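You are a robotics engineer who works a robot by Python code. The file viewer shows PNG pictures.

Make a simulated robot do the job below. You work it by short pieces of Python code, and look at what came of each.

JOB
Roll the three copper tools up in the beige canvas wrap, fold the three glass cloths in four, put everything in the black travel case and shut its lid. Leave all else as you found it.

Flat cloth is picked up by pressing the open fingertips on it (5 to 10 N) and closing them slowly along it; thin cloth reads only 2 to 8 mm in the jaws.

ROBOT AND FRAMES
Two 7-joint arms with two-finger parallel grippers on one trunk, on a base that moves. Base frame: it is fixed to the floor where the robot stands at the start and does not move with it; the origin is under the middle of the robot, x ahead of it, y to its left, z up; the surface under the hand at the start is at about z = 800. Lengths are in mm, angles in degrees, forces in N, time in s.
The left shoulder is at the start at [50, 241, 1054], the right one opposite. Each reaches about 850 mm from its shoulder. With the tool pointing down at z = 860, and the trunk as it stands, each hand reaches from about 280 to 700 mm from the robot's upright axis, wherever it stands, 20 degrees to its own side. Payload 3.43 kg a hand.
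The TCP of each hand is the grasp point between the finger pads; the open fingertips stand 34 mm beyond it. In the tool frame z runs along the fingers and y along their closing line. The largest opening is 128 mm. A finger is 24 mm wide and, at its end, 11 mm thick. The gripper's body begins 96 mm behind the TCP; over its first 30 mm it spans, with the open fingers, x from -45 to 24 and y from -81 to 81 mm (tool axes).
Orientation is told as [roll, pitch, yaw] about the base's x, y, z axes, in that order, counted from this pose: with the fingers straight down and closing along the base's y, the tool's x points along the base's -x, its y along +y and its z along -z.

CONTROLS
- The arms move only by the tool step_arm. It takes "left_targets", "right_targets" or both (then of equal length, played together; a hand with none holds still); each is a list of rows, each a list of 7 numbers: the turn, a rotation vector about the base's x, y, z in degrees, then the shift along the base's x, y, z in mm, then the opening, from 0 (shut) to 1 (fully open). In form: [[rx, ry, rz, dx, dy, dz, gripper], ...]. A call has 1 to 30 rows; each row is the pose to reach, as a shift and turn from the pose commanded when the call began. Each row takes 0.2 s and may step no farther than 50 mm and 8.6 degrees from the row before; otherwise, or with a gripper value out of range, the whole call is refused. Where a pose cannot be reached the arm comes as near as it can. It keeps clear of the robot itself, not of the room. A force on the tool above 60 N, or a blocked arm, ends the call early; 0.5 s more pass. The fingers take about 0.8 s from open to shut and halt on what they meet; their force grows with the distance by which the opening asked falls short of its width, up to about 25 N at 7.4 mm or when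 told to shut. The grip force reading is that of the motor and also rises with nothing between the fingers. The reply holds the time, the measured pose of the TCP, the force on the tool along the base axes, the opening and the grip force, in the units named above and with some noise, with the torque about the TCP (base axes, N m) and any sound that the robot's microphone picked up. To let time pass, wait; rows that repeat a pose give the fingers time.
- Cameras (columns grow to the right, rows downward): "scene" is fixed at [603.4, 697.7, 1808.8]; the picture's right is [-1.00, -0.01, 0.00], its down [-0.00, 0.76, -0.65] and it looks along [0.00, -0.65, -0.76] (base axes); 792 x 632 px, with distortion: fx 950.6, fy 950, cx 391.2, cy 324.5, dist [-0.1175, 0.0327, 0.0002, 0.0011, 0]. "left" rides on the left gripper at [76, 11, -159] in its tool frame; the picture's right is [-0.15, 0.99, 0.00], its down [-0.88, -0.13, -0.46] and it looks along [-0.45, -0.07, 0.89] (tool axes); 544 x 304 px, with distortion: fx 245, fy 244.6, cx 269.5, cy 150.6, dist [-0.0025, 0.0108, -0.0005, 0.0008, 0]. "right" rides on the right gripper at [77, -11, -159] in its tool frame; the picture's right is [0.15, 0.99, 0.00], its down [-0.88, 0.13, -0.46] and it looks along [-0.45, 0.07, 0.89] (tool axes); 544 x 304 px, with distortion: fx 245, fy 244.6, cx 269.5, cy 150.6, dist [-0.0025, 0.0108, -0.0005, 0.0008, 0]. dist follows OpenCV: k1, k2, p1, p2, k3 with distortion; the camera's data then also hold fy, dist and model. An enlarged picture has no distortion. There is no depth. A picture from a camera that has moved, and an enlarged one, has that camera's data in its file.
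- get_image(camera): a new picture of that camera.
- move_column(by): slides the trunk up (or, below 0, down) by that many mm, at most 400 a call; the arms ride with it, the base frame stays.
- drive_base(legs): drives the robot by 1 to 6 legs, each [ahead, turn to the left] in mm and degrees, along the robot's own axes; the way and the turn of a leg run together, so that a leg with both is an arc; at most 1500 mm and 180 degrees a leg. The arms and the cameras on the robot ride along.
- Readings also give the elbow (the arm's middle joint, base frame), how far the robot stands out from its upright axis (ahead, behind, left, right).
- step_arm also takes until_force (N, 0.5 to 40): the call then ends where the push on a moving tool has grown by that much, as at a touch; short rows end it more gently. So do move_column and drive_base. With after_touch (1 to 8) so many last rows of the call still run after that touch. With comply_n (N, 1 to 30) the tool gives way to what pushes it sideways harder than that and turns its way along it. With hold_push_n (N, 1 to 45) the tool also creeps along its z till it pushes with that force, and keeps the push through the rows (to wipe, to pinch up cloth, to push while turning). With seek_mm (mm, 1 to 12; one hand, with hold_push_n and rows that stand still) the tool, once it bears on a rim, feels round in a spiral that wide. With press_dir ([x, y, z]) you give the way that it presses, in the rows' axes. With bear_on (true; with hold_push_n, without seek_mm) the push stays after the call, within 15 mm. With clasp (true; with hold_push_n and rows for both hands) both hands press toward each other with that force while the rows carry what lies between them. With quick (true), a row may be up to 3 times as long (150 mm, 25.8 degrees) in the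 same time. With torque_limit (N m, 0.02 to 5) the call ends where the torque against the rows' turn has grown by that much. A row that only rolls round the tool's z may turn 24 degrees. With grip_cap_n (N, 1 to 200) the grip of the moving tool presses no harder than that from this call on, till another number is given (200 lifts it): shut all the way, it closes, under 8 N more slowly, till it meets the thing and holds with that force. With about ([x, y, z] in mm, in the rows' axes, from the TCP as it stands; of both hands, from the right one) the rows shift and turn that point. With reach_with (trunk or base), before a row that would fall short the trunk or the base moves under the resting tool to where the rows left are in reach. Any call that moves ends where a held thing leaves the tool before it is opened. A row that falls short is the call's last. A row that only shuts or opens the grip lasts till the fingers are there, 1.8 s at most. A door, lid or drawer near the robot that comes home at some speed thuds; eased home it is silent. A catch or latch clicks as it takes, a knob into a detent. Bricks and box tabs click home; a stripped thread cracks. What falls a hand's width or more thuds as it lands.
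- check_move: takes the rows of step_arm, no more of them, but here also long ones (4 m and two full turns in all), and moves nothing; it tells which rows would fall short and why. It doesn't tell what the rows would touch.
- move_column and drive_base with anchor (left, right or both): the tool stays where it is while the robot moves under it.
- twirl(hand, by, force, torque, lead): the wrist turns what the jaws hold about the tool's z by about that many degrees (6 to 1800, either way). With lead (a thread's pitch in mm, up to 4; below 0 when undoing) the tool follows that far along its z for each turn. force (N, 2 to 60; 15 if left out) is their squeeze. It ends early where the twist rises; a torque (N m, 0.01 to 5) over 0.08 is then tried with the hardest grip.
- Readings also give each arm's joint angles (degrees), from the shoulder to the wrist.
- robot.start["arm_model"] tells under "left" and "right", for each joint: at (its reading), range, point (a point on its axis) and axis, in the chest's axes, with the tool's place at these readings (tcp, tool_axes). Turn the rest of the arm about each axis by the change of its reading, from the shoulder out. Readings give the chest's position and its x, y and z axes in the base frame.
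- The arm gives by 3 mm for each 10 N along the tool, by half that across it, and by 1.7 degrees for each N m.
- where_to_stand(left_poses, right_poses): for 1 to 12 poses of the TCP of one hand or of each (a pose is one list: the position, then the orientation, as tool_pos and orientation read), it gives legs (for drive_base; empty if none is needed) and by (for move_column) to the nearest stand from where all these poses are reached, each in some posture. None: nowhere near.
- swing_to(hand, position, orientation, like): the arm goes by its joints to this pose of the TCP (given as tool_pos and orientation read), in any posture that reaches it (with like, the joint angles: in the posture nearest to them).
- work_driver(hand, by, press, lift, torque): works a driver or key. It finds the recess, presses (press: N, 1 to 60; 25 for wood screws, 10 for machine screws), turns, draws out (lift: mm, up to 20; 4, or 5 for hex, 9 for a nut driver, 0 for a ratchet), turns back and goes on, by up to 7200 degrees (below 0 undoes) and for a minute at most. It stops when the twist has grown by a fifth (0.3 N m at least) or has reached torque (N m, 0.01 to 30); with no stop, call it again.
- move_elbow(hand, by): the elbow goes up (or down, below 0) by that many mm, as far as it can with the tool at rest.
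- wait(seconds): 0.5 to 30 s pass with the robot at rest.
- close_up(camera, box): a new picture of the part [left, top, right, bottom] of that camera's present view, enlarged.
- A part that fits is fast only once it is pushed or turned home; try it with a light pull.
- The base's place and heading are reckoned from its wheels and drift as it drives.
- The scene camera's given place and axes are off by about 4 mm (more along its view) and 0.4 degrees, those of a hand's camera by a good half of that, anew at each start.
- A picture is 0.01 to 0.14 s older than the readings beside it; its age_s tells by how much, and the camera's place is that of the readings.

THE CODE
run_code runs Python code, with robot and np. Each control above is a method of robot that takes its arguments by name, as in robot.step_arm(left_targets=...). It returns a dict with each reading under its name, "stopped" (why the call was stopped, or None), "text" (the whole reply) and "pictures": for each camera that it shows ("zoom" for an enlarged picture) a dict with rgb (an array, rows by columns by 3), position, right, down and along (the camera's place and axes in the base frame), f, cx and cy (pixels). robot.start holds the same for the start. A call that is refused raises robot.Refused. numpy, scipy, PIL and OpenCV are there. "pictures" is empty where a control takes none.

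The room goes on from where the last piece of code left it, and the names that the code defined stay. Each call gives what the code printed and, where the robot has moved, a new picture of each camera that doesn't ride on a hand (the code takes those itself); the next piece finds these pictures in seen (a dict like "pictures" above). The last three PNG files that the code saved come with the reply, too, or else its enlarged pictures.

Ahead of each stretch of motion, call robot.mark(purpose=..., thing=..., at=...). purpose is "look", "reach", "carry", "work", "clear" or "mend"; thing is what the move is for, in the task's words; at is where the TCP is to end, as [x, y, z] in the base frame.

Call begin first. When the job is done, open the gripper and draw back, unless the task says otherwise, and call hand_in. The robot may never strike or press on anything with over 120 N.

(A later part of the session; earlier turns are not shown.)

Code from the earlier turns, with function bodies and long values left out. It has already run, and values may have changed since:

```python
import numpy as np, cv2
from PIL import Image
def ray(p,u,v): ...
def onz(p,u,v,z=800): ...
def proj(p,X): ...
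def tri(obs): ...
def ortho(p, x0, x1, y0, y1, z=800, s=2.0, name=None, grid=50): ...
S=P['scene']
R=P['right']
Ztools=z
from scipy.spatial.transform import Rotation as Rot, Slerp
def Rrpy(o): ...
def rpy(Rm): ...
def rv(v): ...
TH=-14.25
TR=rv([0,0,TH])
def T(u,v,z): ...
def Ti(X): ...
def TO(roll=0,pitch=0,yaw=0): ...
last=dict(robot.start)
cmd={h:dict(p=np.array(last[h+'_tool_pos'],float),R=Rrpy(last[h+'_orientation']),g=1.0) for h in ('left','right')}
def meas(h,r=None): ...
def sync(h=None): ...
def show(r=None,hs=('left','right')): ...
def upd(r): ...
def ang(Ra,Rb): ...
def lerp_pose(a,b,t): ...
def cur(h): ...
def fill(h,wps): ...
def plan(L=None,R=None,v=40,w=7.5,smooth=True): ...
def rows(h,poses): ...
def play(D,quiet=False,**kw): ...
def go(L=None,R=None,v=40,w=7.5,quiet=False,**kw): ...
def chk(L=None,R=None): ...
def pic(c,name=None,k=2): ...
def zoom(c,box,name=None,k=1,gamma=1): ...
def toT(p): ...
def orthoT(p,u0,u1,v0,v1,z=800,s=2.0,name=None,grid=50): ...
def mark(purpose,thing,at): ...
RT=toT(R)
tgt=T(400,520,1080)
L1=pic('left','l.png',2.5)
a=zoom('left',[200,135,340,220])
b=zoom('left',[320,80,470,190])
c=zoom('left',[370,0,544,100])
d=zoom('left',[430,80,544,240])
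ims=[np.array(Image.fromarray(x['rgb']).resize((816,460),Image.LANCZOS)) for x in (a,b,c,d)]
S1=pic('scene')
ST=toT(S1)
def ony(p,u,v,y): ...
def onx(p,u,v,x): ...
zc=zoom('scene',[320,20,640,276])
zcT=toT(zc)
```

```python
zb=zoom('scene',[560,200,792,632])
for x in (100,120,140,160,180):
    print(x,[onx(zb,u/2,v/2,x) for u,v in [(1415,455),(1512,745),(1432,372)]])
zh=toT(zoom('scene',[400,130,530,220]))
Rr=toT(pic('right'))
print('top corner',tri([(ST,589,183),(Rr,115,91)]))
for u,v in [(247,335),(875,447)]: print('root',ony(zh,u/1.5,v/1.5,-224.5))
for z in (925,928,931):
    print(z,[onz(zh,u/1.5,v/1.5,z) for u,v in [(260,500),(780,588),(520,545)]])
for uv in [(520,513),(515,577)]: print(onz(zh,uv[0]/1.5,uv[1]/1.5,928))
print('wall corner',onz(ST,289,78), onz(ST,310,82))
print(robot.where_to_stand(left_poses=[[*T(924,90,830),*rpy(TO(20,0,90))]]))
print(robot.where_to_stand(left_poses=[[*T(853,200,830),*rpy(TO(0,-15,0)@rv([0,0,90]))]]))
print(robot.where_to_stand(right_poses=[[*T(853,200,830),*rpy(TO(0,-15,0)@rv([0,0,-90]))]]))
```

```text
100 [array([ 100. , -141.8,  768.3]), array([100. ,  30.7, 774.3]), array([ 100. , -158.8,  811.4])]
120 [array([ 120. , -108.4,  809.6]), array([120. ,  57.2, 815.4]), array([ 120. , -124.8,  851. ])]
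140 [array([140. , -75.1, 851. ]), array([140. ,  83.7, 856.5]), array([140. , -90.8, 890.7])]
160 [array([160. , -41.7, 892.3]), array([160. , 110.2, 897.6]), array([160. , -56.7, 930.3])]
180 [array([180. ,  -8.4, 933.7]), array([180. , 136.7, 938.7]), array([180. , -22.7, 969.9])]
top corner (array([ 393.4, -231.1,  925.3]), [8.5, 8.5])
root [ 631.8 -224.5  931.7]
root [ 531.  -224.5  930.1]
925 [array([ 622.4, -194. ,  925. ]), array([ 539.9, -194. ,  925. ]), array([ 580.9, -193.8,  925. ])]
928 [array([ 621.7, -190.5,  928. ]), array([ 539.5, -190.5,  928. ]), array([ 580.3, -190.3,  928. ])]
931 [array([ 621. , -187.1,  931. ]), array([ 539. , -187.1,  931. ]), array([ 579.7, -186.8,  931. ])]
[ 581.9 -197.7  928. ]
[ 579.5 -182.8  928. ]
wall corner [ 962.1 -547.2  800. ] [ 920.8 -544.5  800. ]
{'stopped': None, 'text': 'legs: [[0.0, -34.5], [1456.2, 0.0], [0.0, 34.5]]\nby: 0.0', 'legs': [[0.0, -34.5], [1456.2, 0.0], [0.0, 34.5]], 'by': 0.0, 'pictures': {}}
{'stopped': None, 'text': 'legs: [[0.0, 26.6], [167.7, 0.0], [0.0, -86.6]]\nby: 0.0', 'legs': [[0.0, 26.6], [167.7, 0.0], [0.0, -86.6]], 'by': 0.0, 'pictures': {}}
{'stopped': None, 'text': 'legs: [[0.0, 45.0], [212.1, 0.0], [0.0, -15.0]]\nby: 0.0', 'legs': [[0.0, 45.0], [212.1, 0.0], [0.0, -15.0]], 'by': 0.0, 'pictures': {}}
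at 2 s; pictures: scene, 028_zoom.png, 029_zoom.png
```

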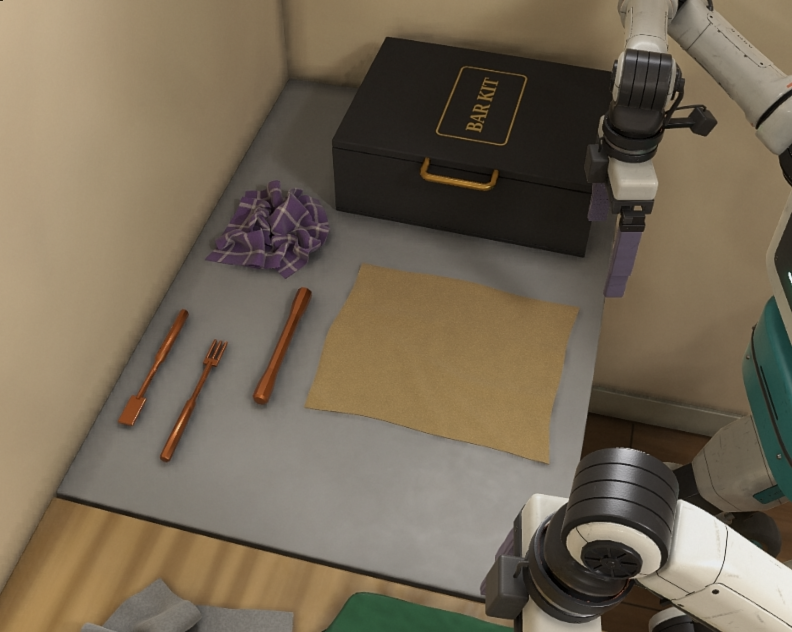

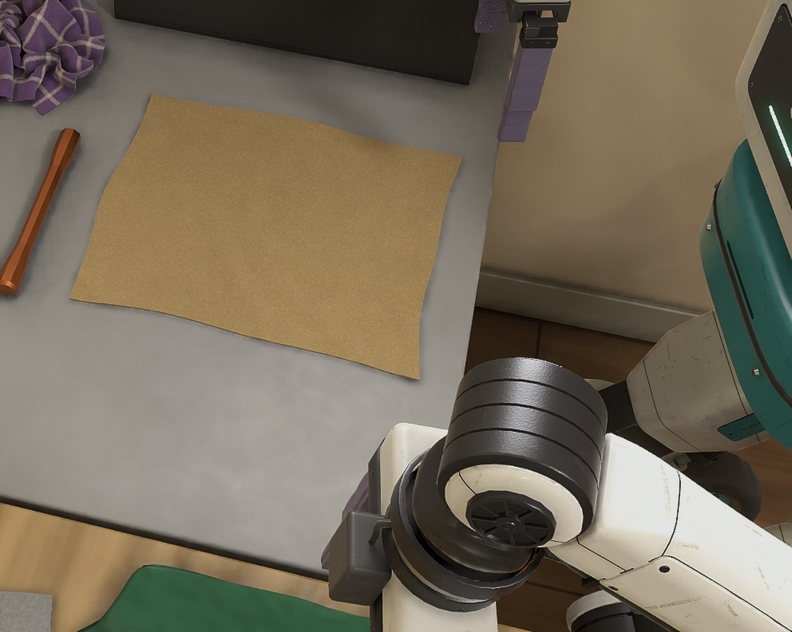

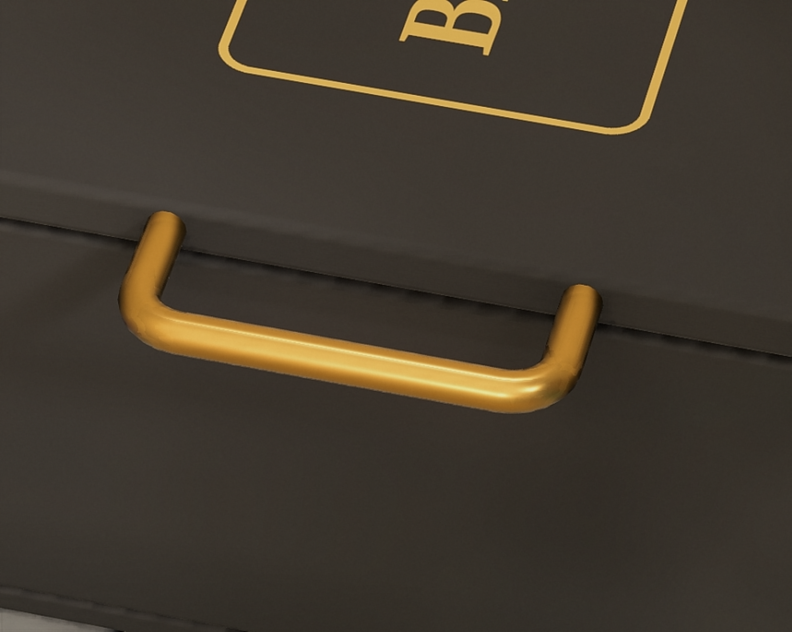

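```python
from scipy.optimize import least_squares
AM=robot.start['arm_model']
def chest():
    return np.array(last['chest position'],float),np.array(last['chest axes'],float).T
def fk(h,q,ch=None):
    m=AM[h]; Rm=np.eye(3); t=np.zeros(3); pts=[]
    for i in range(7):
        a=np.array(m['axis'][i]); a=a/np.linalg.norm(a); p=np.array(m['point'][i])
        pts.append(Rm@p+t)
        Ri=rv(a*(q[i]-m['at'][i])); t=t+Rm@(p-Ri@p); Rm=Rm@Ri
    c,Cm=ch or chest()
    Rt=np.array(m['tool_axes']).T
    return c+Cm@(Rm@np.array(m['tcp'])+t),Cm@Rm@Rt,[c+Cm@x for x in pts]
def ik(h,p,Rm,q0,ch=None,reg=0.03):
    rg=np.array(AM[h]['range'],float); lo,hi=rg[:,0]+3,rg[:,1]-3
    q0=np.clip(q0,lo+.1,hi-.1)
    def f(q):
        a,B,_=fk(h,q,ch)
        return np.r_[a-p,3*np.degrees(Rot.from_matrix(B@Rm.T).as_rotvec()),reg*(q-q0)]
    s=least_squares(f,q0,bounds=(lo,hi),max_nfev=60)
    return s.x,np.linalg.norm(s.fun[:6])
def chT(u,v,hd=0,z=1054): return T(u,v,z),TR@rv([0,0,hd])
def Rzy(z,y):
    z=np.array(z,float);z/=np.linalg.norm(z);y=np.array(y,float);y=y-z*(y@z);y/=np.linalg.norm(y)
    return TR@np.stack([np.cross(y,z),y,z],1)
a,B,_=fk('left',last['left_joint angles']);print(a,last['left_tool_pos'],rpy(B),last['left_orientation'])
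HV,HZ=-516,924
def bar(phi,u=580):
    r,o=326,5; c,s=np.cos(np.radians(phi)),np.sin(np.radians(phi))
    return T(u,HV+r*c-o*s,HZ+r*s+o*c)
def lidR(gam,pit):
    g,p=np.radians(gam),np.radians(pit)
    return Rzy([np.sin(p),-np.cos(p)*np.sin(g),-np.cos(p)*np.cos(g)],[0,np.cos(g),-np.sin(g)])
for g0,g1,pit in [(30,80,40),(45,80,45),(60,85,45),(60,85,35),(85,85,45),(60,85,55)]:
    print('---',g0,g1,pit); q=np.array(last['right_joint angles']); W=[]
    for phi in (0,15,30,45,60,75,92):
        Rm=lidR(g0+(g1-g0)*phi/92,pit); p=bar(phi)-Rm[:,2]*18; W.append((p,Rm))
        q,e=ik('right',p,Rm,q)
        if phi in(0,45,92): print(phi,q.round(),round(e,1),Ti(fk('right',q)[2][3]),Ti(fk('right',q)[2][5]))
    chk(R=W)
# knees
for z in (250,300,350,400): print(z,onz(S,665,500,z),onz(S,680,640,z),onz(R,298,5,z),onz(R,398,10,z))
```

```text
[ 516.2  405.4 1080.5] [516.0, 405.5, 1080.3] [ -0.1 -11.9  -4.4] [-0.1, -11.9, -4.4]
--- 30 80 40
0 [ 117.   48. -113.  121. -120.   99. -109.] 0.0 [ 355.9 -382.6 1148.8] [ 416.8  -92.7 1097.5]
45 [ 146.   48. -117.  109. -115.  112. -150.] 0.0 [ 289.9 -400.3 1230.8] [ 416.7 -130.7 1271.1]
92 [ 164.   64. -144.  102. -150.  100. -169.] 63.7 [ 229.2 -473.5 1188.8] [ 462.3 -296.1 1256.5]
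right hand would fall short: row 6, 7 (row 6: joint 1, 7 at its end (1 is at the shoulder); short by 26.0 mm and 2.0 degrees; another posture of the arm reaches the last pose; with reach_with the robot looks for a place from which the rows are in reach)
--- 45 80 45
0 [ 119.   39. -123.  122. -125.  104. -107.] 0.0 [ 371.2 -340.6 1167.5] [ 400.4  -63.  1056. ]
45 [ 148.   49. -122.  115. -122.  110. -152.] 0.0 [ 283.7 -407.1 1230.1] [ 400.4 -130.2 1242. ]
92 [ 166.   67. -144.  104. -152.   98. -169.] 70.5 [ 224.3 -481.5 1177.6] [ 453.3 -301.4 1251.9]
right hand would fall short: row 6, 7 (row 6: joint 1, 7 at its end (1 is at the shoulder); short by 43.0 mm and 3.0 degrees; another posture of the arm reaches the last pose; with reach_with the robot looks for a place from which the rows are in reach)
--- 60 85 45
0 [ 120.   28. -131.  118. -124.  109. -109.] 0.0 [ 383.4 -286.6 1181.6] [ 400.4  -34.4 1018.8]
45 [ 152.   43. -133.  118. -123.  108. -151.] 0.0 [ 275.3 -388.  1255.4] [ 400.4 -118.  1212.8]
92 [ 163.   67. -144.  105. -157.   99. -169.] 74.8 [ 229.4 -481.2 1173.3] [ 459.9 -298.3 1234.8]
right hand would fall short: row 6, 7 (row 6: joint 1, 3, 7 at its end (1 is at the shoulder); short by 49.0 mm and 2.0 degrees; another posture of the arm reaches the last pose; with reach_with the robot looks for a place from which the rows are in reach)
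--- 60 85 35
0 [ 118.   24. -128.  108. -114.  110. -112.] 0.0 [ 388.  -268.1 1179.7] [ 434.3   -9.8 1033. ]
45 [ 151.   34. -136.  108. -114.  111. -149.] 0.0 [ 284.4 -345.5 1277.1] [ 434.3  -90.9 1221.5]
92 [ 160.   62. -144.  100. -152.  103. -169.] 61.0 [ 240.1 -464.9 1194.2] [ 478.3 -288.1 1242.8]
right hand would fall short: row 6, 7 (row 6: joint 3, 7 at its end (1 is at the shoulder); short by 21.0 mm and 1.0 degrees; another posture of the arm reaches the last pose; with reach_with the robot looks for a place from which the rows are in reach)
--- 85 85 45
0 [ 118.   12. -144.  112. -120.  112. -114.] 6.7 [ 389.  -203.4 1184.6] [401.9 -10.7 954.2]
45 [ 155.   36. -144.  121. -126.  107. -151.] 0.0 [ 268.9 -358.  1281.5] [ 400.4 -110.1 1173.7]
92 [ 163.   67. -144.  105. -157.   99. -169.] 74.8 [ 229.4 -481.2 1173.3] [ 459.9 -298.3 1234.8]
right hand would fall short: row 6, 7 (row 6: joint 1, 3, 7 at its end (1 is at the shoulder); short by 60.0 mm and 0.0 degrees; another posture of the arm reaches the last pose; with reach_with the robot looks for a place from which the rows are in reach)
--- 60 85 55
0 [ 121.   31. -135.  126. -135.  107. -106.] 0.0 [ 378.8 -305.7 1180.2] [ 372.   -63.8 1001.9]
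45 [ 157.   51. -136.  126. -130.  102. -154.] 0.0 [ 254.4 -424.8 1237.2] [ 371.9 -150.3 1202.5]
92 [ 165.   72. -144.  108. -161.   93. -169.] 90.1 [ 220.9 -494.1 1150.7] [ 446.1 -310.  1226.7]
right hand would fall short: row 6, 7 (row 6: joint 1, 7 at its end (1 is at the shoulder); short by 85.0 mm and 4.0 degrees; another posture of the arm reaches the last pose; with reach_with the robot looks for a place from which the rows are in reach)
250 [  91.  -211.5  250. ] [112.1  64.9 250. ] [ 182.9 -112.6  250. ] [151.4 197.9 250. ]
300 [ 107.4 -182.4  300. ] [127.9  85.2 300. ] [ 186.8 -117.   300. ] [157.  175.8 300. ]
350 [ 123.9 -153.2  350. ] [143.6 105.5 350. ] [ 190.6 -121.5  350. ] [162.6 153.7 350. ]
400 [ 140.3 -124.   400. ] [159.4 125.8 400. ] [ 194.4 -126.   400. ] [168.2 131.6 400. ]
at 2 s; pictures: scene
```

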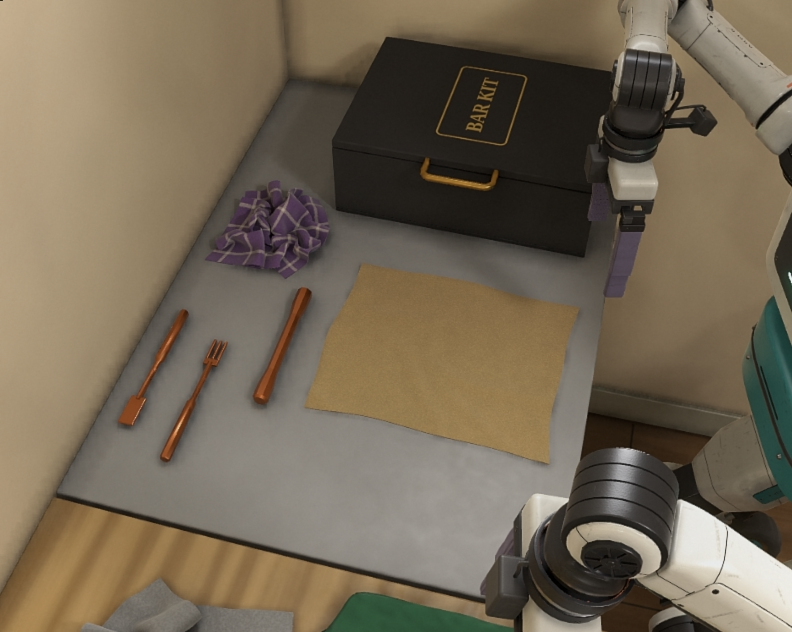

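```python
import itertools,time
def margin(h,q):
    rg=np.array(AM[h]['range'],float); return np.min(np.minimum(q-rg[:,0],rg[:,1]-q))
def trypath(h,poses,q0,ch):
    q=np.array(q0,float);E=0;M=999;el=[];Q=[]
    for p,Rm in poses:
        q,e=ik(h,p,Rm,q,ch);E=max(E,e);M=min(M,margin(h,q));el.append(Ti(fk(h,q,ch)[2][3]));Q.append(q)
    return E,M,np.array(el),np.array(Q)
t0=time.time()
for nm,ch in [('start',(np.array([0,0,1054.]),np.eye(3))),('start up',(np.array([0,0,1220.]),np.eye(3))),('A up',chT(150,20,0,1220))]:
  for flip in (0,180):
    for g0,g1,pit in [(30,60,30),(30,80,35),(45,85,45)]:
        W=[]
        for phi in (0,23,46,69,92):
            Rm=lidR(g0+(g1-g0)*phi/92,pit)@rv([0,0,flip]); W.append((bar(phi)-Rm[:,2]*18,Rm))
        q0=np.array(last['right_joint angles'])+[0,0,0,0,0,0,flip]
        E,M,el,Q=trypath('right',W,q0,ch)
        print(nm,flip,g0,g1,pit,'err',round(E,1),'marg',round(M),'elbVmin',el[:,1].min().round(),Q[0].round(),Q[-1].round())
print(time.time()-t0)
```

```text
start 0 30 60 30 err 45.8 marg 3 elbVmin -451.0 [ 118.   44. -112.  111. -109.  101. -113.] [ 167.   56. -144.   89. -127.  100. -169.]
start 0 30 80 35 err 57.5 marg 3 elbVmin -465.0 [ 118.   46. -113.  116. -114.  100. -111.] [ 162.   62. -144.   99. -148.  102. -169.]
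start 0 45 85 45 err 74.7 marg 3 elbVmin -481.0 [ 119.   39. -123.  122. -125.  104. -107.] [ 163.   67. -144.  105. -157.   99. -169.]
start 180 30 60 30 err 0.0 marg 3 elbVmin -465.0 [ 118.   44. -112.  111. -109.  101.   67.] [ 165.   62. -133.   85. -128.  101.  -11.]
start 180 30 80 35 err 0.0 marg 3 elbVmin -492.0 [ 118.   46. -113.  116. -114.  100.   69.] [ 167.   71. -137.  102. -149.   98.  -17.]
start 180 45 85 45 err 0.0 marg 3 elbVmin -512.0 [ 119.   39. -123.  122. -125.  104.   73.] [ 167.   84. -130.  110. -155.   91.  -29.]
start up 0 30 60 30 err 12.6 marg 3 elbVmin -501.0 [ 100.   40. -122.  109. -125.   89.  -99.] [ 160.   77. -144.  107. -140.  102. -169.]
start up 0 30 80 35 err 24.4 marg 3 elbVmin -502.0 [  99.   42. -123.  113. -132.   89.  -95.] [ 149.   79. -144.  114. -161.  104. -169.]
start up 0 45 85 45 err 52.1 marg 3 elbVmin -502.0 [  99.   30. -134.  113. -140.   98.  -90.] [ 150.   79. -144.  115. -161.  102. -169.]
start up 180 30 60 30 err 0.0 marg 4 elbVmin -507.0 [ 100.   40. -122.  109. -125.   89.   81.] [ 144.   83. -122.  108. -144.  103.    1.]
start up 180 30 80 35 err 9.6 marg 3 elbVmin -512.0 [  99.   42. -123.  113. -132.   89.   85.] [ 156.   85. -144.  116. -161.  101.   -2.]
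start up 180 45 85 45 err 0.3 marg 3 elbVmin -501.0 [  99.   30. -134.  113. -140.   98.   90.] [  20.  116.  -26.  123. -161.   79.   20.]
A up 0 30 60 30 err 6.8 marg 3 elbVmin -522.0 [  98.   27. -120.  127. -125.   98.  -84.] [ 167.   78. -144.  126. -133.  104. -169.]
A up 0 30 80 35 err 20.0 marg 3 elbVmin -524.0 [  98.   27. -123.  130. -132.  100.  -81.] [ 154.   79. -144.  134. -159.  108. -169.]
A up 0 45 85 45 err 46.0 marg 3 elbVmin -525.0 [  96.   13. -134.  128. -136.  110.  -75.] [ 153.   80. -144.  135. -161.  106. -169.]
A up 180 30 60 30 err 0.0 marg 3 elbVmin -527.0 [  99.   27. -120.  127. -125.   98.   96.] [ 151.   83. -124.  126. -136.  107.    4.]
A up 180 30 80 35 err 1.9 marg 3 elbVmin -531.0 [  98.   28. -123.  130. -132.  100.   99.] [ 160.   89. -144.  136. -161.  103.   -2.]
A up 180 45 85 45 err 22.2 marg 3 elbVmin -491.0 [  96.   13. -134.  128. -136.  110.  105.] [  25.  121.  -27.  140. -161.   77.   24.]
2.3968329429626465
at 2 s; pictures: none, as the robot has not moved
```

```python
def totool(p,h,r=None):
    pos,Rm=meas(h,r); q=dict(p)
    q['position']=Rm.T@(np.array(p['position'])-pos)
    for k in ('right','down','along'): q[k]=Rm.T@np.array(p[k])
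    return q
Lt=totool(L1,'left')
for n,(u,v) in dict(railL=(220,583),railR=(1168,474),carL=(195,586),carR=(1215,465)).items(): print(n,onz(Lt,u/2.5,v/2.5,-96))
for n,(u,v) in dict(tipL1=(487,322),tipL2=(505,378),tipR1=(875,265),tipR2=(873,325)).items(): print(n,onz(Lt,u/2.5,v/2.5,34))
# tools from scene
zt=toT(Ztools)
def zp(u,v,z): return onz(zt,u/2-.25,v/2-.25,z)
print('spat',zp(578,268,808),zp(417,567,808),zp(198,967,803),'w',zp(490,360,808)-zp(555,385,808),'blade',zp(150,960,804)-zp(245,977,804))
print('fork',zp(450,1187,808),zp(620,830,808),zp(805,445,803),'w',zp(497,1000,808)-zp(572,1020,808))
print('mud',zp(1055,820,812),zp(1335,140,812),'w',zp(1008,790,812)-zp(1115,810,812),zp(1170,450,812)-zp(1248,465,812))
for (u,v,hd,z) in [(130,40,-40,1054),(130,40,-40,1130),(140,30,-30,1130),(150,0,-20,1150)]:
    ch=chT(u,v,hd,z); print('== stance',u,v,hd,z)
    for flip in (0,180):
      for g0,g1,pit in [(60,85,15),(45,80,25)]:
        W=[]
        for phi in (0,23,46,69,92):
            Rm=lidR(g0+(g1-g0)*phi/92,pit)@rv([0,0,flip]); W.append((bar(phi)-Rm[:,2]*18,Rm))
        E,M,el,Q=trypath('left',W,np.array(robot.start['left_joint angles'])+[0,0,0,0,0,0,flip],ch)
        print(flip,g0,g1,pit,'err',round(E,1),'marg',round(M),Q[0].round(),Q[-1].round(),el[-1])
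```

```text
railL [ 22.  -60.8 -96. ]
railR [ 22.2  65.8 -96. ]
carL [ 22.  -64.5 -96. ]
carR [ 22.8  71.2 -96. ]
tipL1 [  8.9 -62.8  34. ]
tipL2 [-12.7 -62.5  34. ]
tipR1 [ 9.8 67.1 34. ]
tipR2 [-11.3  66.5  34. ]
spat [918.4  40.3 808. ] [918.5 129.5 808. ] [921.8 234.9 803. ] w [16.9 -3.2  0. ] blade [20.7  1.   0. ]
fork [848.1 274.1 808. ] [849.  183.9 808. ] [852.   72.5 803. ] w [16.7 -0.7  0. ]
mud [760.8 161.4 812. ] [763.8 -36.6 812. ] w [23.3  0.7  0. ] [17.9  0.2  0. ]
== stance 130 40 -40 1054
0 60 85 15 err 0.1 marg 6 [  79.   65.  -79.  138. -138.   51.  -43.] [ 106.   -1.  -72.   54. -128.   37.  -54.] [ 535.   -14.7 1147.4]
0 45 80 25 err 0.1 marg 9 [  93.   50.  -85.  135. -130.   77.  -40.] [ 112.   -7.  -75.   49. -133.   47.  -47.] [ 504.2  -31.3 1170.8]
180 60 85 15 err 0.1 marg 6 [  79.   65.  -79.  138. -138.   51.  137.] [ 106.   -1.  -72.   54. -128.   37.  126.] [ 535.   -14.7 1147.3]
180 45 80 25 err 0.1 marg 9 [  93.   50.  -85.  135. -130.   77.  140.] [ 112.   -7.  -75.   49. -133.   47.  133.] [ 504.2  -31.3 1170.7]
== stance 130 40 -40 1130
0 60 85 15 err 0.1 marg 8 [  60.   63.  -76.  136. -156.   46.  -41.] [  94.    2.  -68.   65. -144.   38.  -47.] [ 555.7  -11.1 1161.4]
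0 45 80 25 err 0.1 marg 9 [  79.   50.  -88.  135. -147.   74.  -38.] [ 101.   -3.  -75.   62. -147.   49.  -38.] [ 533.3  -26.9 1194.6]
180 60 85 15 err 0.1 marg 8 [  60.   63.  -76.  136. -156.   46.  139.] [  94.    2.  -68.   65. -144.   38.  133.] [ 555.7  -11.1 1161.4]
180 45 80 25 err 0.1 marg 9 [  79.   50.  -88.  135. -147.   74.  142.] [ 101.   -3.  -75.   62. -147.   49.  142.] [ 533.4  -26.9 1194.5]
== stance 140 30 -30 1130
0 60 85 15 err 0.1 marg 10 [  56.   49.  -69.  130. -149.   49.  -54.] [  93.  -13.  -63.   54. -141.   34.  -58.] [ 517.7   -9.8 1156.9]
0 45 80 25 err 0.1 marg 6 [  78.   38.  -86.  129. -146.   73.  -43.] [ 101.  -17.  -71.   50. -145.   44.  -44.] [ 496.1  -21.7 1193.6]
180 60 85 15 err 0.1 marg 10 [  56.   49.  -69.  130. -149.   49.  126.] [  93.  -13.  -63.   54. -141.   34.  122.] [ 517.7   -9.8 1156.8]
180 45 80 25 err 0.1 marg 6 [  78.   38.  -86.  129. -146.   73.  137.] [ 101.  -17.  -71.   50. -145.   44.  136.] [ 496.1  -21.7 1193.5]
== stance 150 0 -20 1150
0 60 85 15 err 0.1 marg 3 [  52.   41.  -69.  125. -146.   46.  -65.] [  93.  -20.  -67.   53. -137.   30.  -57.] [ 504.2   -3.5 1174.1]
0 45 80 25 err 7.4 marg 3 [  73.   31.  -85.  126. -148.   69.  -49.] [ 111.  -20.  -90.   54. -135.   33.  -28.] [ 486.9    1.2 1250.2]
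180 60 85 15 err 0.1 marg 3 [  52.   41.  -69.  125. -146.   46.  115.] [  93.  -20.  -67.   53. -137.   30.  123.] [ 504.2   -3.5 1174.1]
180 45 80 25 err 7.4 marg 3 [  73.   31.  -85.  126. -148.   69.  131.] [ 111.  -20.  -90.   54. -135.   33.  152.] [ 486.9    1.2 1250.2]
at 2 s; pictures: none, as the robot has not moved
```

```python
ch=chT(130,55,-42,1054)
def gR(alpha,lean=0,yaw=90):
    # closing along U (for yaw 90), tilt alpha forward about V, lean about U (hand toward +V if lean>0)
    return TR@rv([0,-alpha,0])@rv([-lean,0,0])@Rrpy([0,0,yaw])
q=np.array(last['left_joint angles'])
for nm,p,Rm in [('mud',T(762,62,836),gR(0)),('place',T(535,17,838),gR(0)),('fork',T(845,195,835),gR(8)),('spat',T(910,110,835),gR(15))]:
    q,e=ik('left',p,Rm,q,ch); print(nm,q.round(),round(e,1),Ti(fk('left',q,ch)[2][3]))
tg=np.array([300,-140,1015.])
mark('clear','right hand above the black travel case before driving',tg)
go(R=[(tg,None)],v=30)
print(last['right_elbow'],last['stands out'])
```

```text
mud [ 104.   68. -106.   91.  -85.   88.  -26.] 0.1 [ 612.8  322.8 1081.7]
place [ 107.   65. -104.  134.  -84.   86.   20.] 0.0 [ 618.5  305.2 1092.9]
fork [ 107.   82. -107.   83.  -93.   84.  -47.] 0.0 [ 578.7  384.5 1066.8]
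spat [ 102.   65. -106.   68.  -94.   76.  -44.] 0.0 [ 620.3  304.6 1078.5]
t 3.0 stopped: None
  right T [ 324.6  -62.1 1015.6] rpyT [ 0.  -0.2 14.2] F [ 1.1  1.4 -0.1] w 128.0 gf 0.0 q [122.9, 41.3, -83.7, 121.4, -54.0, 99.8, -95.3] elbT [ 353.2 -355.  1189. ]
   > right joints allow a turn about the tool's z of: [300.0, -80.0]
[255.0, -431.0, 1189.0] [540.0, 280.0, 540.0, 490.0]
at 3 s; pictures: scene
```

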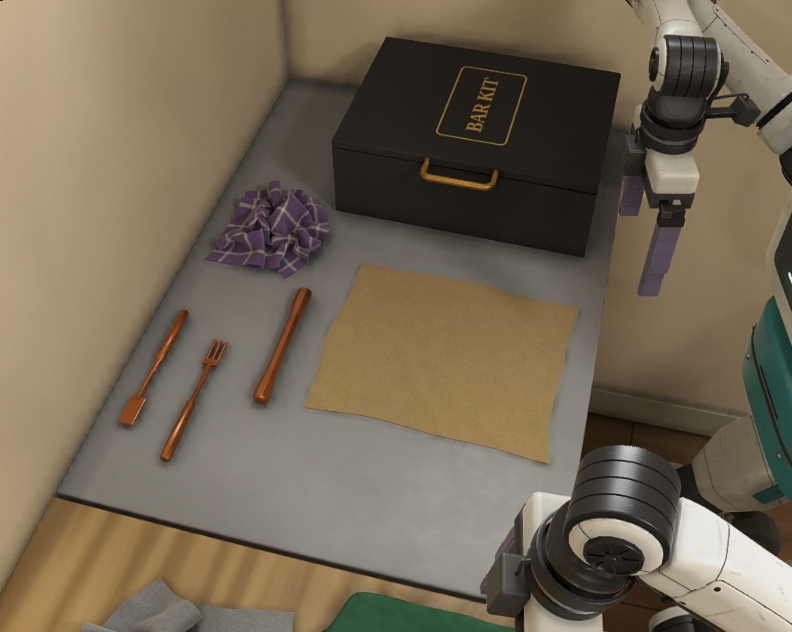

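```python
mark('reach','copper tools',T(780,20,1080))
r=upd(robot.drive_base(legs=[[133,0],[0,-54.5]])); sync(); show(r)
print(r['robot x, y, heading'],r['stands out'],r['chest position'],r['chest axes'])
L2=pic('left','l.png',2.5)
orthoT(L2,350,1000,-600,400,800,1.4,'o.png')
R2=pic('right','r.png',2.5)
```

```text
t 7.0 stopped: None
  left T [ 784.5    0.  1079.8] rpyT [  0.  -12.1 -45.4] F [ 0.2 -2.2 -0.7] w 128.0 gf 0.1 q [122.7, 54.3, -91.7, 72.1, -82.1, 107.8, -165.2] elbT [ 609.3  253.8 1160. ]
  right T [ 263.8 -270.1 1015. ] rpyT [  0.1  -0.1 -40.9] F [1.4 1.1 1.4] w 128.0 gf 0.0 q [122.7, 41.5, -83.7, 121.4, -54.1, 99.8, -95.5] elbT [  39.6 -460.4 1188. ]
[133.5, -1.1, -55.3] [540.0, 280.0, 540.0, 490.0] [134.0, -0.3, 1053.5] [[0.5692, -0.8222, 0.0], [0.8222, 0.5692, 0.0001], [-0.0001, -0.0001, 1.0]]
at 7 s; pictures: scene, l.png, o.png, r.png
```

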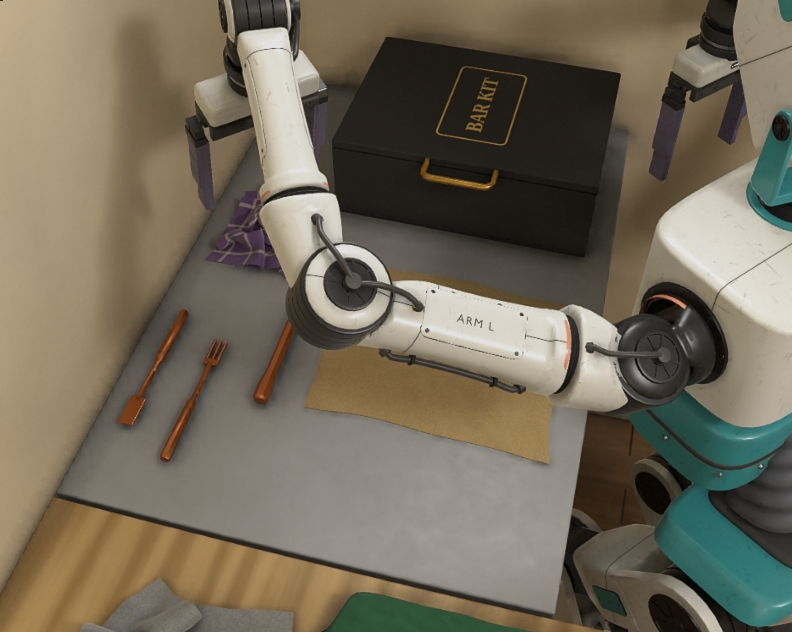

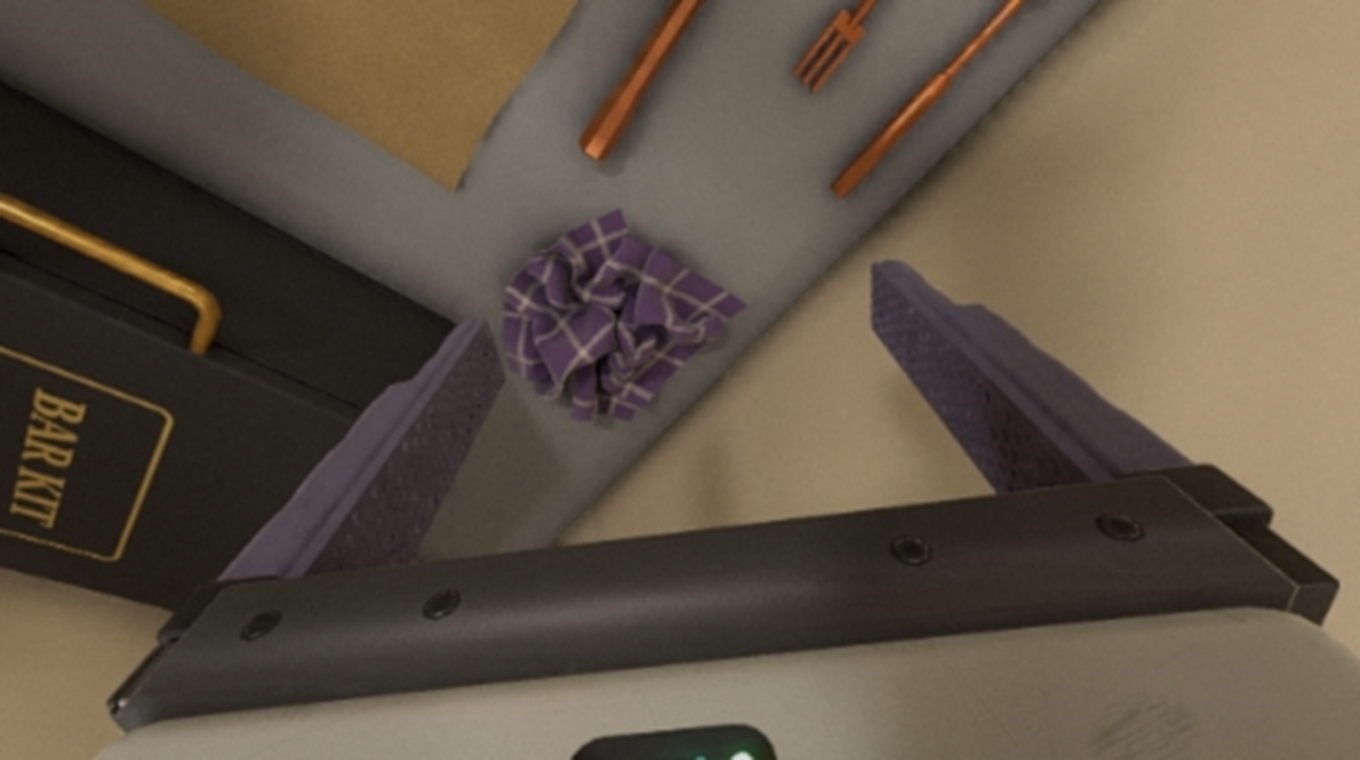

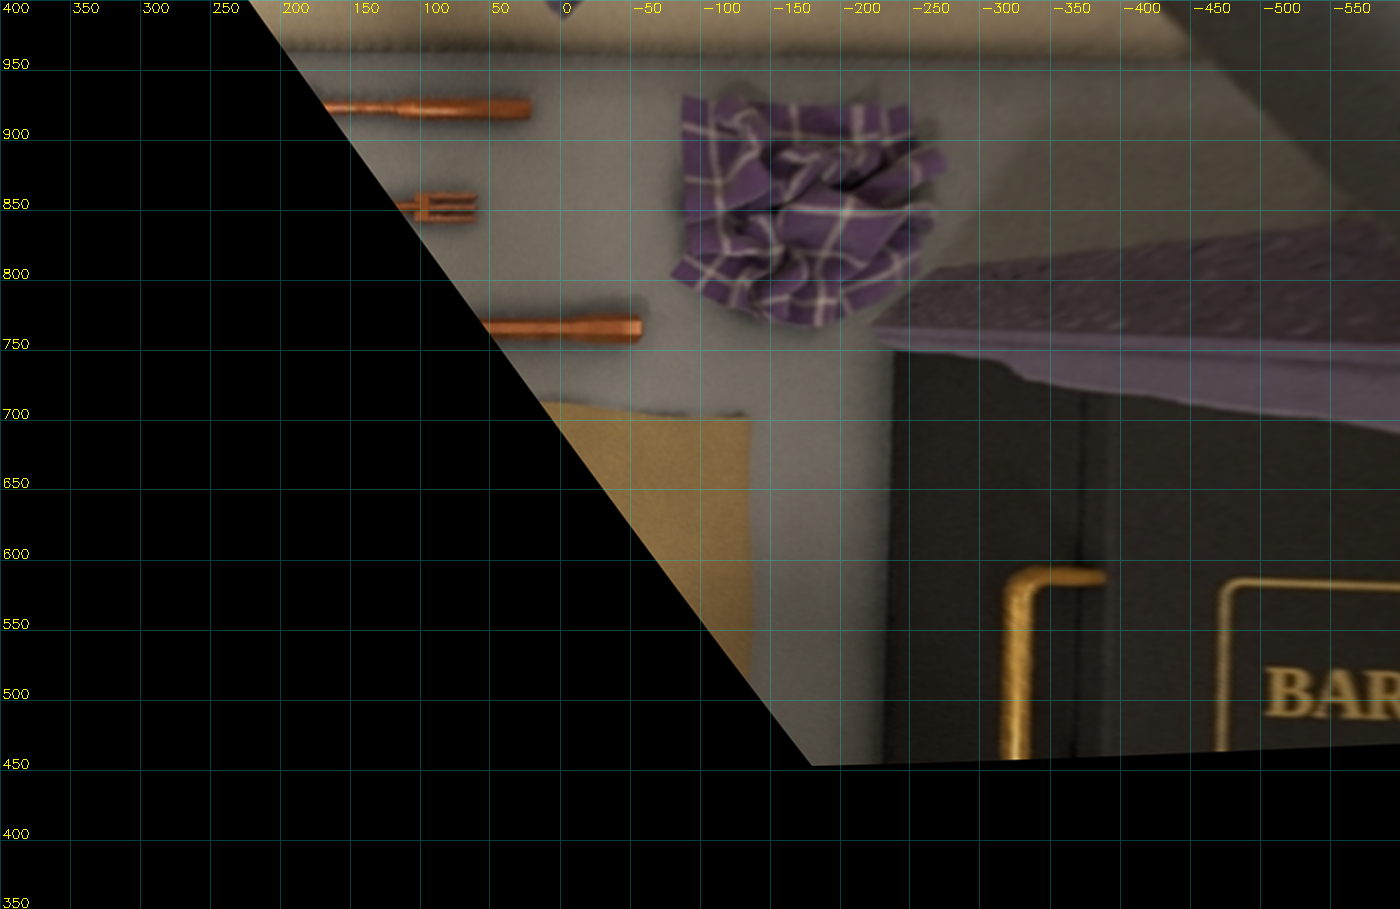

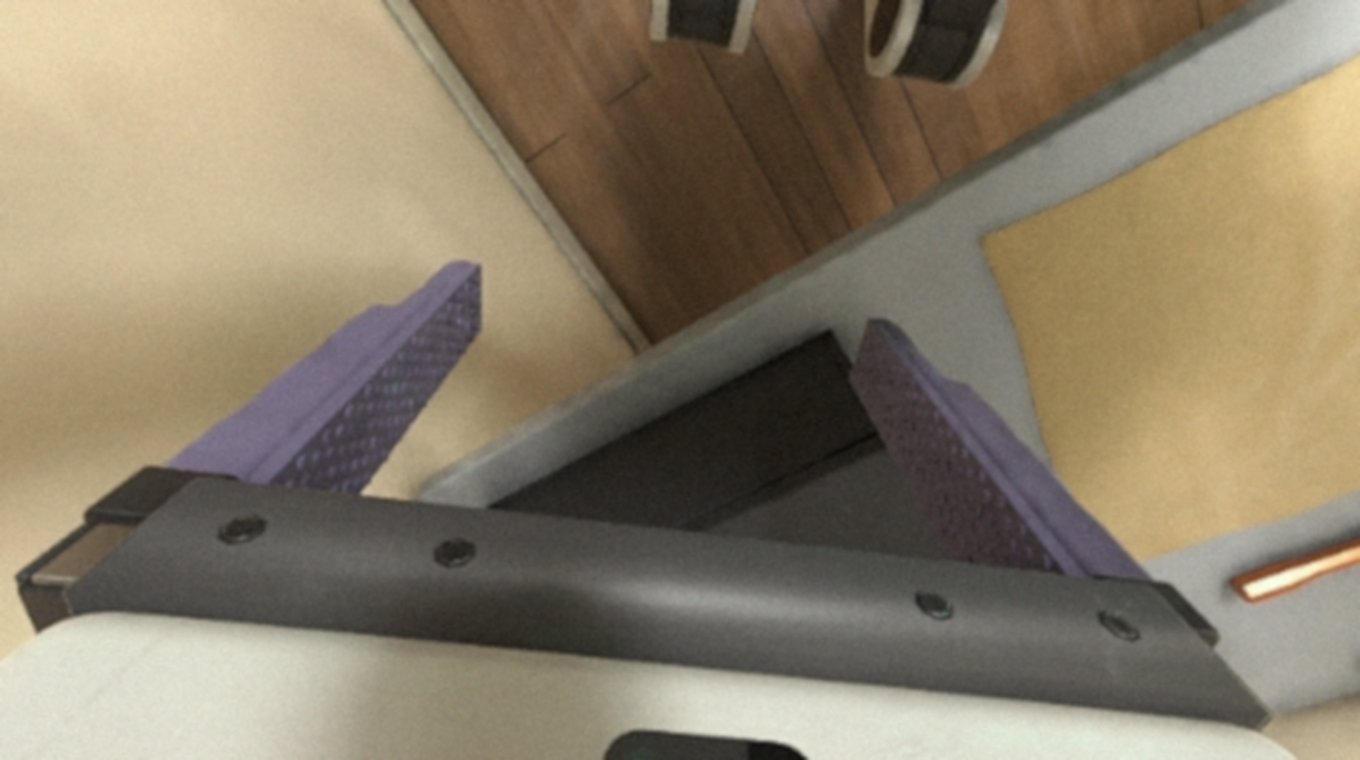

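```python
def fingers(h,r=None):
    pos,Rm=meas(h,r); w=(r or last)[h+'_gripper_width']/2
    return [[pos+Rm@np.array([x,s*(w+y),34]) for x,y in ((-12,0),(12,0),(12,11),(-12,11))] for s in (1,-1)]
def overlay(p,hs,k=2,extra=()):
    im=np.array(Image.fromarray(p['rgb']).resize((int(p['rgb'].shape[1]*k),int(p['rgb'].shape[0]*k)),Image.LANCZOS))
    for h in hs:
        for f in fingers(h):
            cv2.polylines(im,[np.round((proj(p,f)+.5)*k-.5).astype(np.int32)],True,(0,255,0),1,cv2.LINE_AA)
    for X in extra:
        cv2.circle(im,tuple(np.round((proj(p,X)[0]+.5)*k-.5).astype(int).tolist()),4,(255,0,0),1)
    return im
za=zoom('scene',[180,90,345,222]); zb=zoom('scene',[630,80,780,200])
Image.fromarray(np.hstack([overlay(za,['left'],1),overlay(zb,['right'],1)])).save('z1.png')
zoom('left',[185,75,315,175],'z2.png',2.5,0.8)
```

```text
at 7 s; pictures: z1.png, z2.png
```

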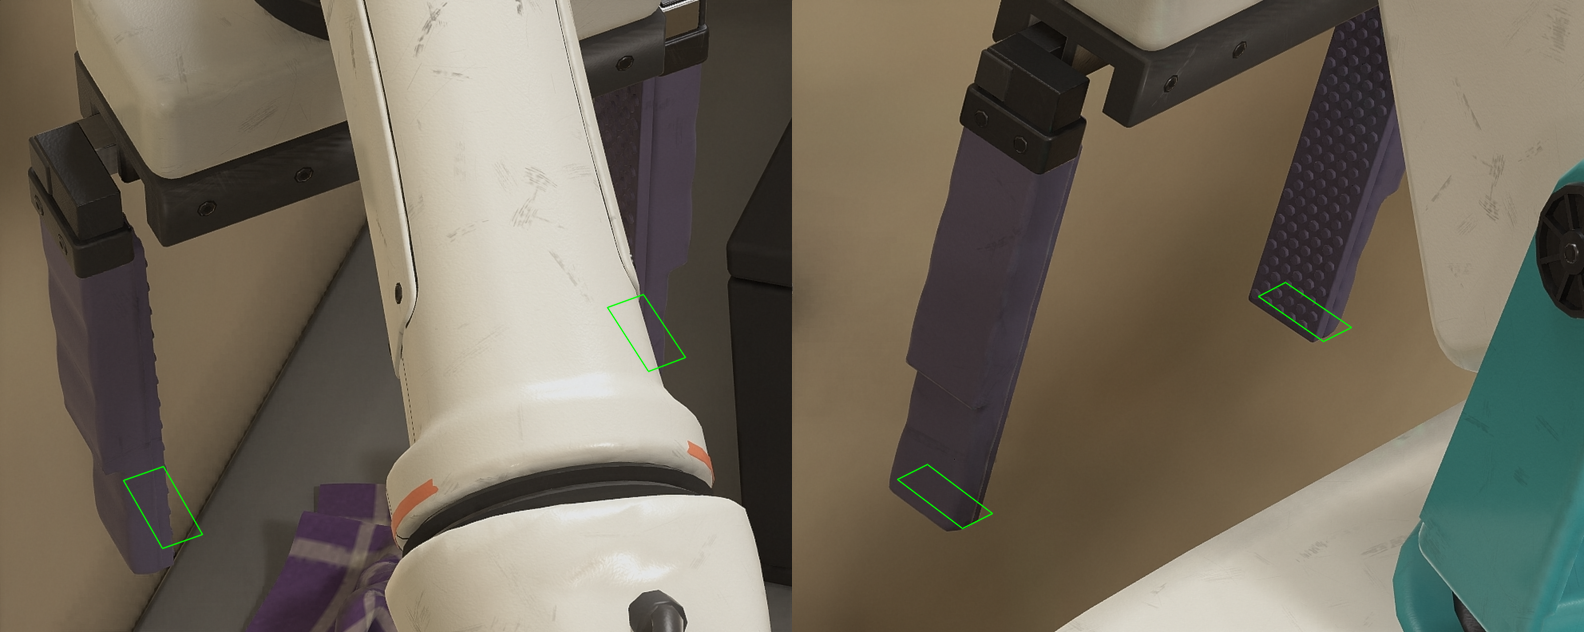

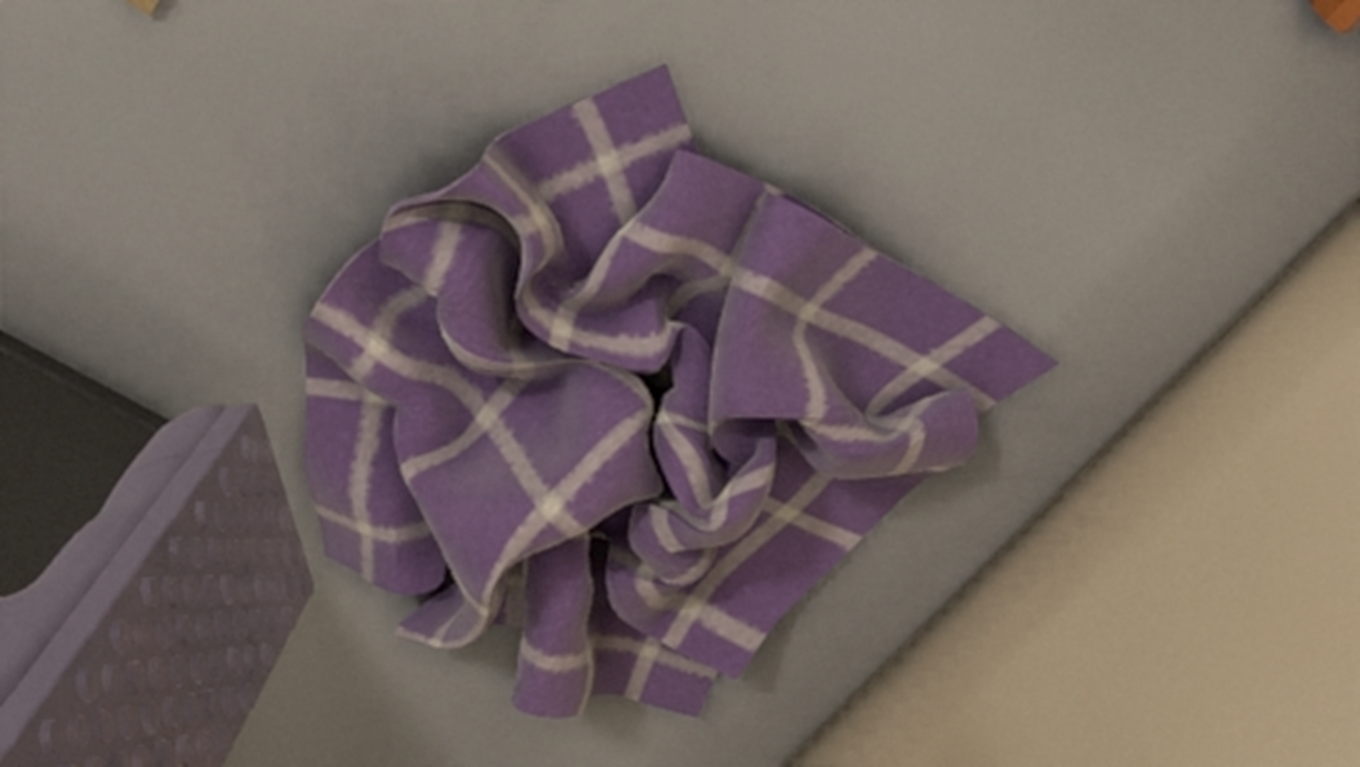

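```python
TR0=rv([0,0,TH]); T0=np.zeros(3)
def T(u,v,z): return TR@np.array([u,v,z],float)+T0
def Ti(X): return (TR.T@(np.array(X,float)-T0).T).T
def Tv(X): return (TR.T@np.array(X,float).T).T
def toT(p):
    q=dict(p); sc=abs(p['position'][2]-1808.8)<0.5
    M=TR0 if sc else TR
    q['position']=M.T@(np.array(p['position'])-(0 if sc else T0))
    for k in ('right','down','along'): q[k]=M.T@np.array(p[k])
    return q
def show(r=None,hs=('left','right')):
    r=r or last
    print('t',r.get('clock'),'stopped:',r.get('stopped'))
    for h in hs:
        p,Rm=meas(h,r)
        print(' ',h,'T',Ti(p),'z',np.round(Tv(Rm[:,2])*100),'y',np.round(Tv(Rm[:,1])*100),'F',Tv(r[h+'_ft_force']),'w',r[h+'_gripper_width'],'gf',r[h+'_grip_force'],'q',np.round(r[h+'_joint angles']).astype(int).tolist(),'elb',Ti(r[h+'_elbow']).round())
    for ln in r['text'].split('\n'):
        k=ln.split(':')[0]
        if not (k.startswith('left_') or k.startswith('right_') or 'joints allow' in k or k in('clock','chest axes','stands out','chest position','trunk travel left (down, up)','robot x, y, heading')): print('   >',ln)
def play(D,quiet=False,**kw):
    n=len(next(iter(D.values()))); i=0
    nch=int(np.ceil(n/30)); m=int(np.ceil(n/nch))
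    while i<n:
        a={h+'_targets':rows(h,D[h][i:i+m]) for h in D}
        r=upd(robot.step_arm(**a,**kw))
        for h in D:
            q=D[h][min(i+m,n)-1]; cmd[h].update(p=q[0].copy(),R=q[1].copy(),g=q[2])
        if r['stopped']:
            for h in D: sync(h)
            break
        for h in D:
            e=np.linalg.norm(meas(h)[0]-cmd[h]['p'])
            if e>3: print('   !',h,'off by',round(e,1),Tv(meas(h)[0]-cmd[h]['p']))
        i+=m
    if not quiet: show(r,tuple(D))
    return r
def register(pairs):
    """pairs of (T xy, base xy)"""
    global TR,T0
    A=np.array([a[:2] for a,b in pairs]);B=np.array([b[:2] for a,b in pairs])
    a=A-A.mean(0);b=B-B.mean(0)
    th=np.arctan2((a[:,0]*b[:,1]-a[:,1]*b[:,0]).sum(),(a*b).sum())
    TR=rv([0,0,np.degrees(th)]);T0=np.r_[B.mean(0)-TR[:2,:2]@A.mean(0),0]
    print('th',round(np.degrees(th),2),'T0',T0,'res',[(Ti([*bb,0])[:2]-aa).round(1).tolist() for aa,bb in zip(A,B)])
def dump(ps,name,k=1):
    ims=[np.array(Image.fromarray(p['rgb']).resize((int(p['rgb'].shape[1]*k),int(p['rgb'].shape[0]*k)),Image.LANCZOS)) if isinstance(p,dict) else p for p in ps]
    H=max(i.shape[0] for i in ims)
    Image.fromarray(np.hstack([np.pad(i,((0,H-i.shape[0]),(0,0),(0,0))) for i in ims])).save(name)
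S1T=toT(S1)
def px(p,u,v,k,z): return onz(p,(u+.5)/k-.5,(v+.5)/k-.5,z)
pairs=[(px(S1T,722,527,2,802),px(L2,456,191,2.5,802)),
 (px(S1T,412,518,2,802),px(L2,746,305,2.5,802)),
 (px(S1T,573,556,2,802),px(L2,620,209,2.5,802)),
 (zp(805,445,803),px(L2,805,82,2.5,803)),
 (zp(578,268,808),px(L2,838,192,2.5,808)),
 (onz(S1T,579,310,802),px(R2,980,237,2.5,802)),
 (onz(S1T,584,256,800),px(R2,832,330,2.5,800))]
register(pairs)
orthoT(L2,350,1000,-600,400,808,1.4,'o.png')
print('handle',tri([(toT(L2),203/2.5,347/2.5),(zh,247/1.5,335/1.5)]))
```

```text
th -14.74 T0 [-1.3 -6.2  0. ] res [[-0.9, -0.3], [-2.1, -0.8], [0.9, 0.1], [-1.5, 2.4], [-0.2, -2.6], [0.4, -4.2], [3.3, 5.3]]
handle (array([ 631.9, -224.1,  931.1]), [0.7, 0.7])
at 7 s; pictures: o.png
```

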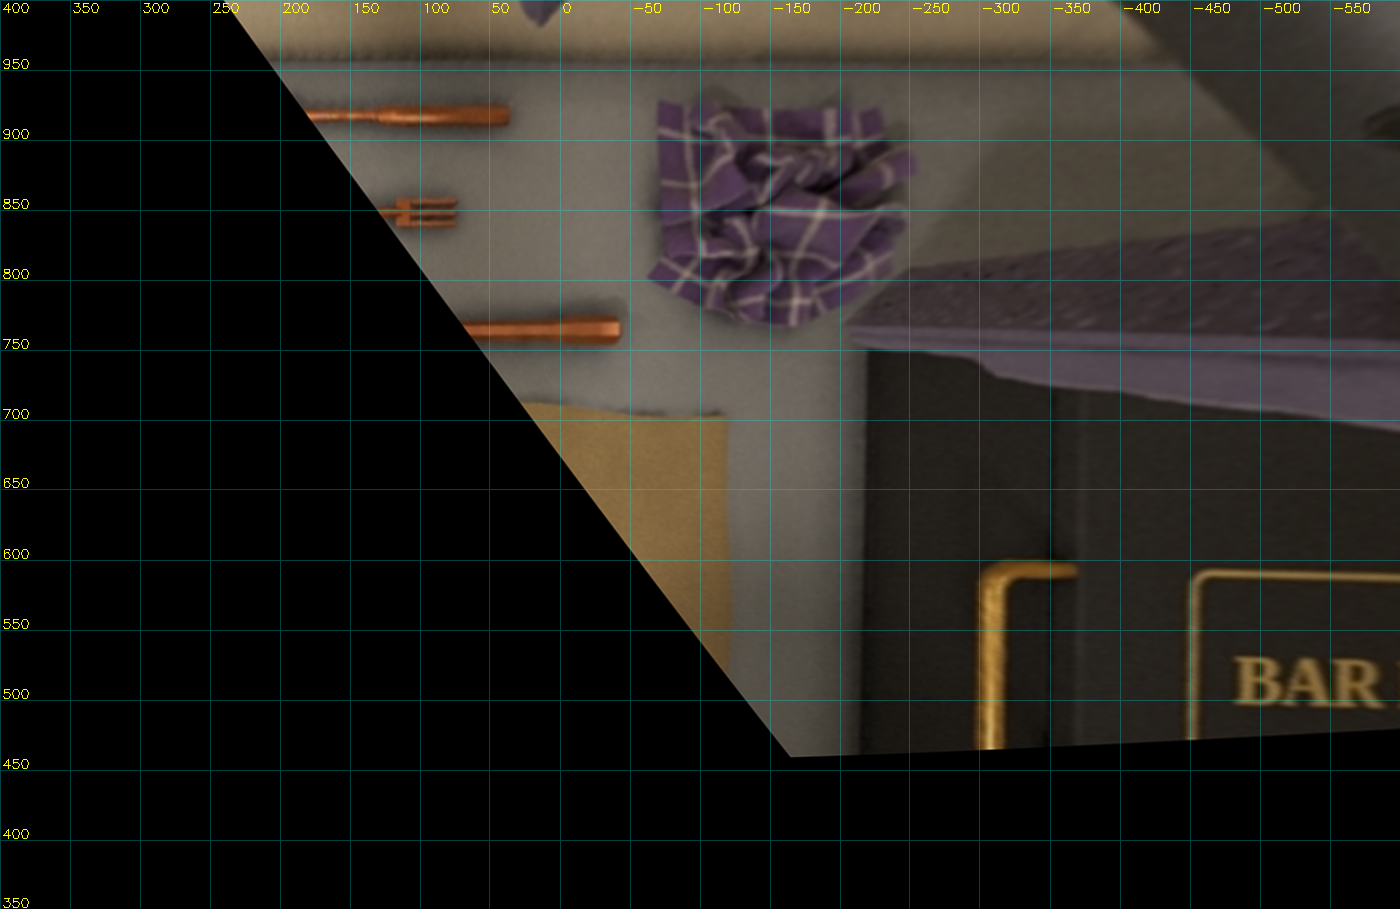

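```python
L2T=toT(L2)
print('back edge',px(L2T,0,570,2.5,937),px(L2T,165,609,2.5,937),'scene',px(zcT,331,94,2,937),px(zcT,1428,259,2,937))
print('front edge scene',px(zcT,69,603,2,937))
def bar(phi,u=581):
    r,o=RB,OB; c,s=np.cos(np.radians(phi)),np.sin(np.radians(phi))
    return T(u,HV+r*c-o*s,HZ+r*s+o*c)
HV,HZ=-516,924; RB,OB=329,7
print(Ti(bar(0)))
Rm=lidR(62,0)
pre=bar(0)-Rm[:,2]*(14+55)
W=[(pre,Rm,0.32)]
chk(L=W+[(bar(p)-lidR(62+18*p/90,0)[:,2]*14,lidR(62+18*p/90,0)) for p in (0,15,30,45,60,75,90)])
mark('reach','handle of the black travel case',bar(0)-Rm[:,2]*14)
go(L=W,v=40)
L3=pic('left','l.png',2.5)
```

```text
back edge [ 561.7 -521.8  937. ] [ 667.2 -518.9  937. ] scene [ 768.9 -514.3  937. ] [ 396.4 -510.6  937. ]
front edge scene [ 775.3 -227.5  937. ]
[ 581. -187.  931.]
every row is in reach
t 9.5 stopped: None
  left T [ 580.9 -125.4  963.5] z [ -0. -88. -47.] y [ -0.  47. -88.] F [ 1.1 -2.9 -0.3] w 40.6 gf 0.1 q [94, 82, -90, 133, -88, 31, -88] elb [ 569.  382. 1058.]
at 9 s; pictures: scene, l.png
```

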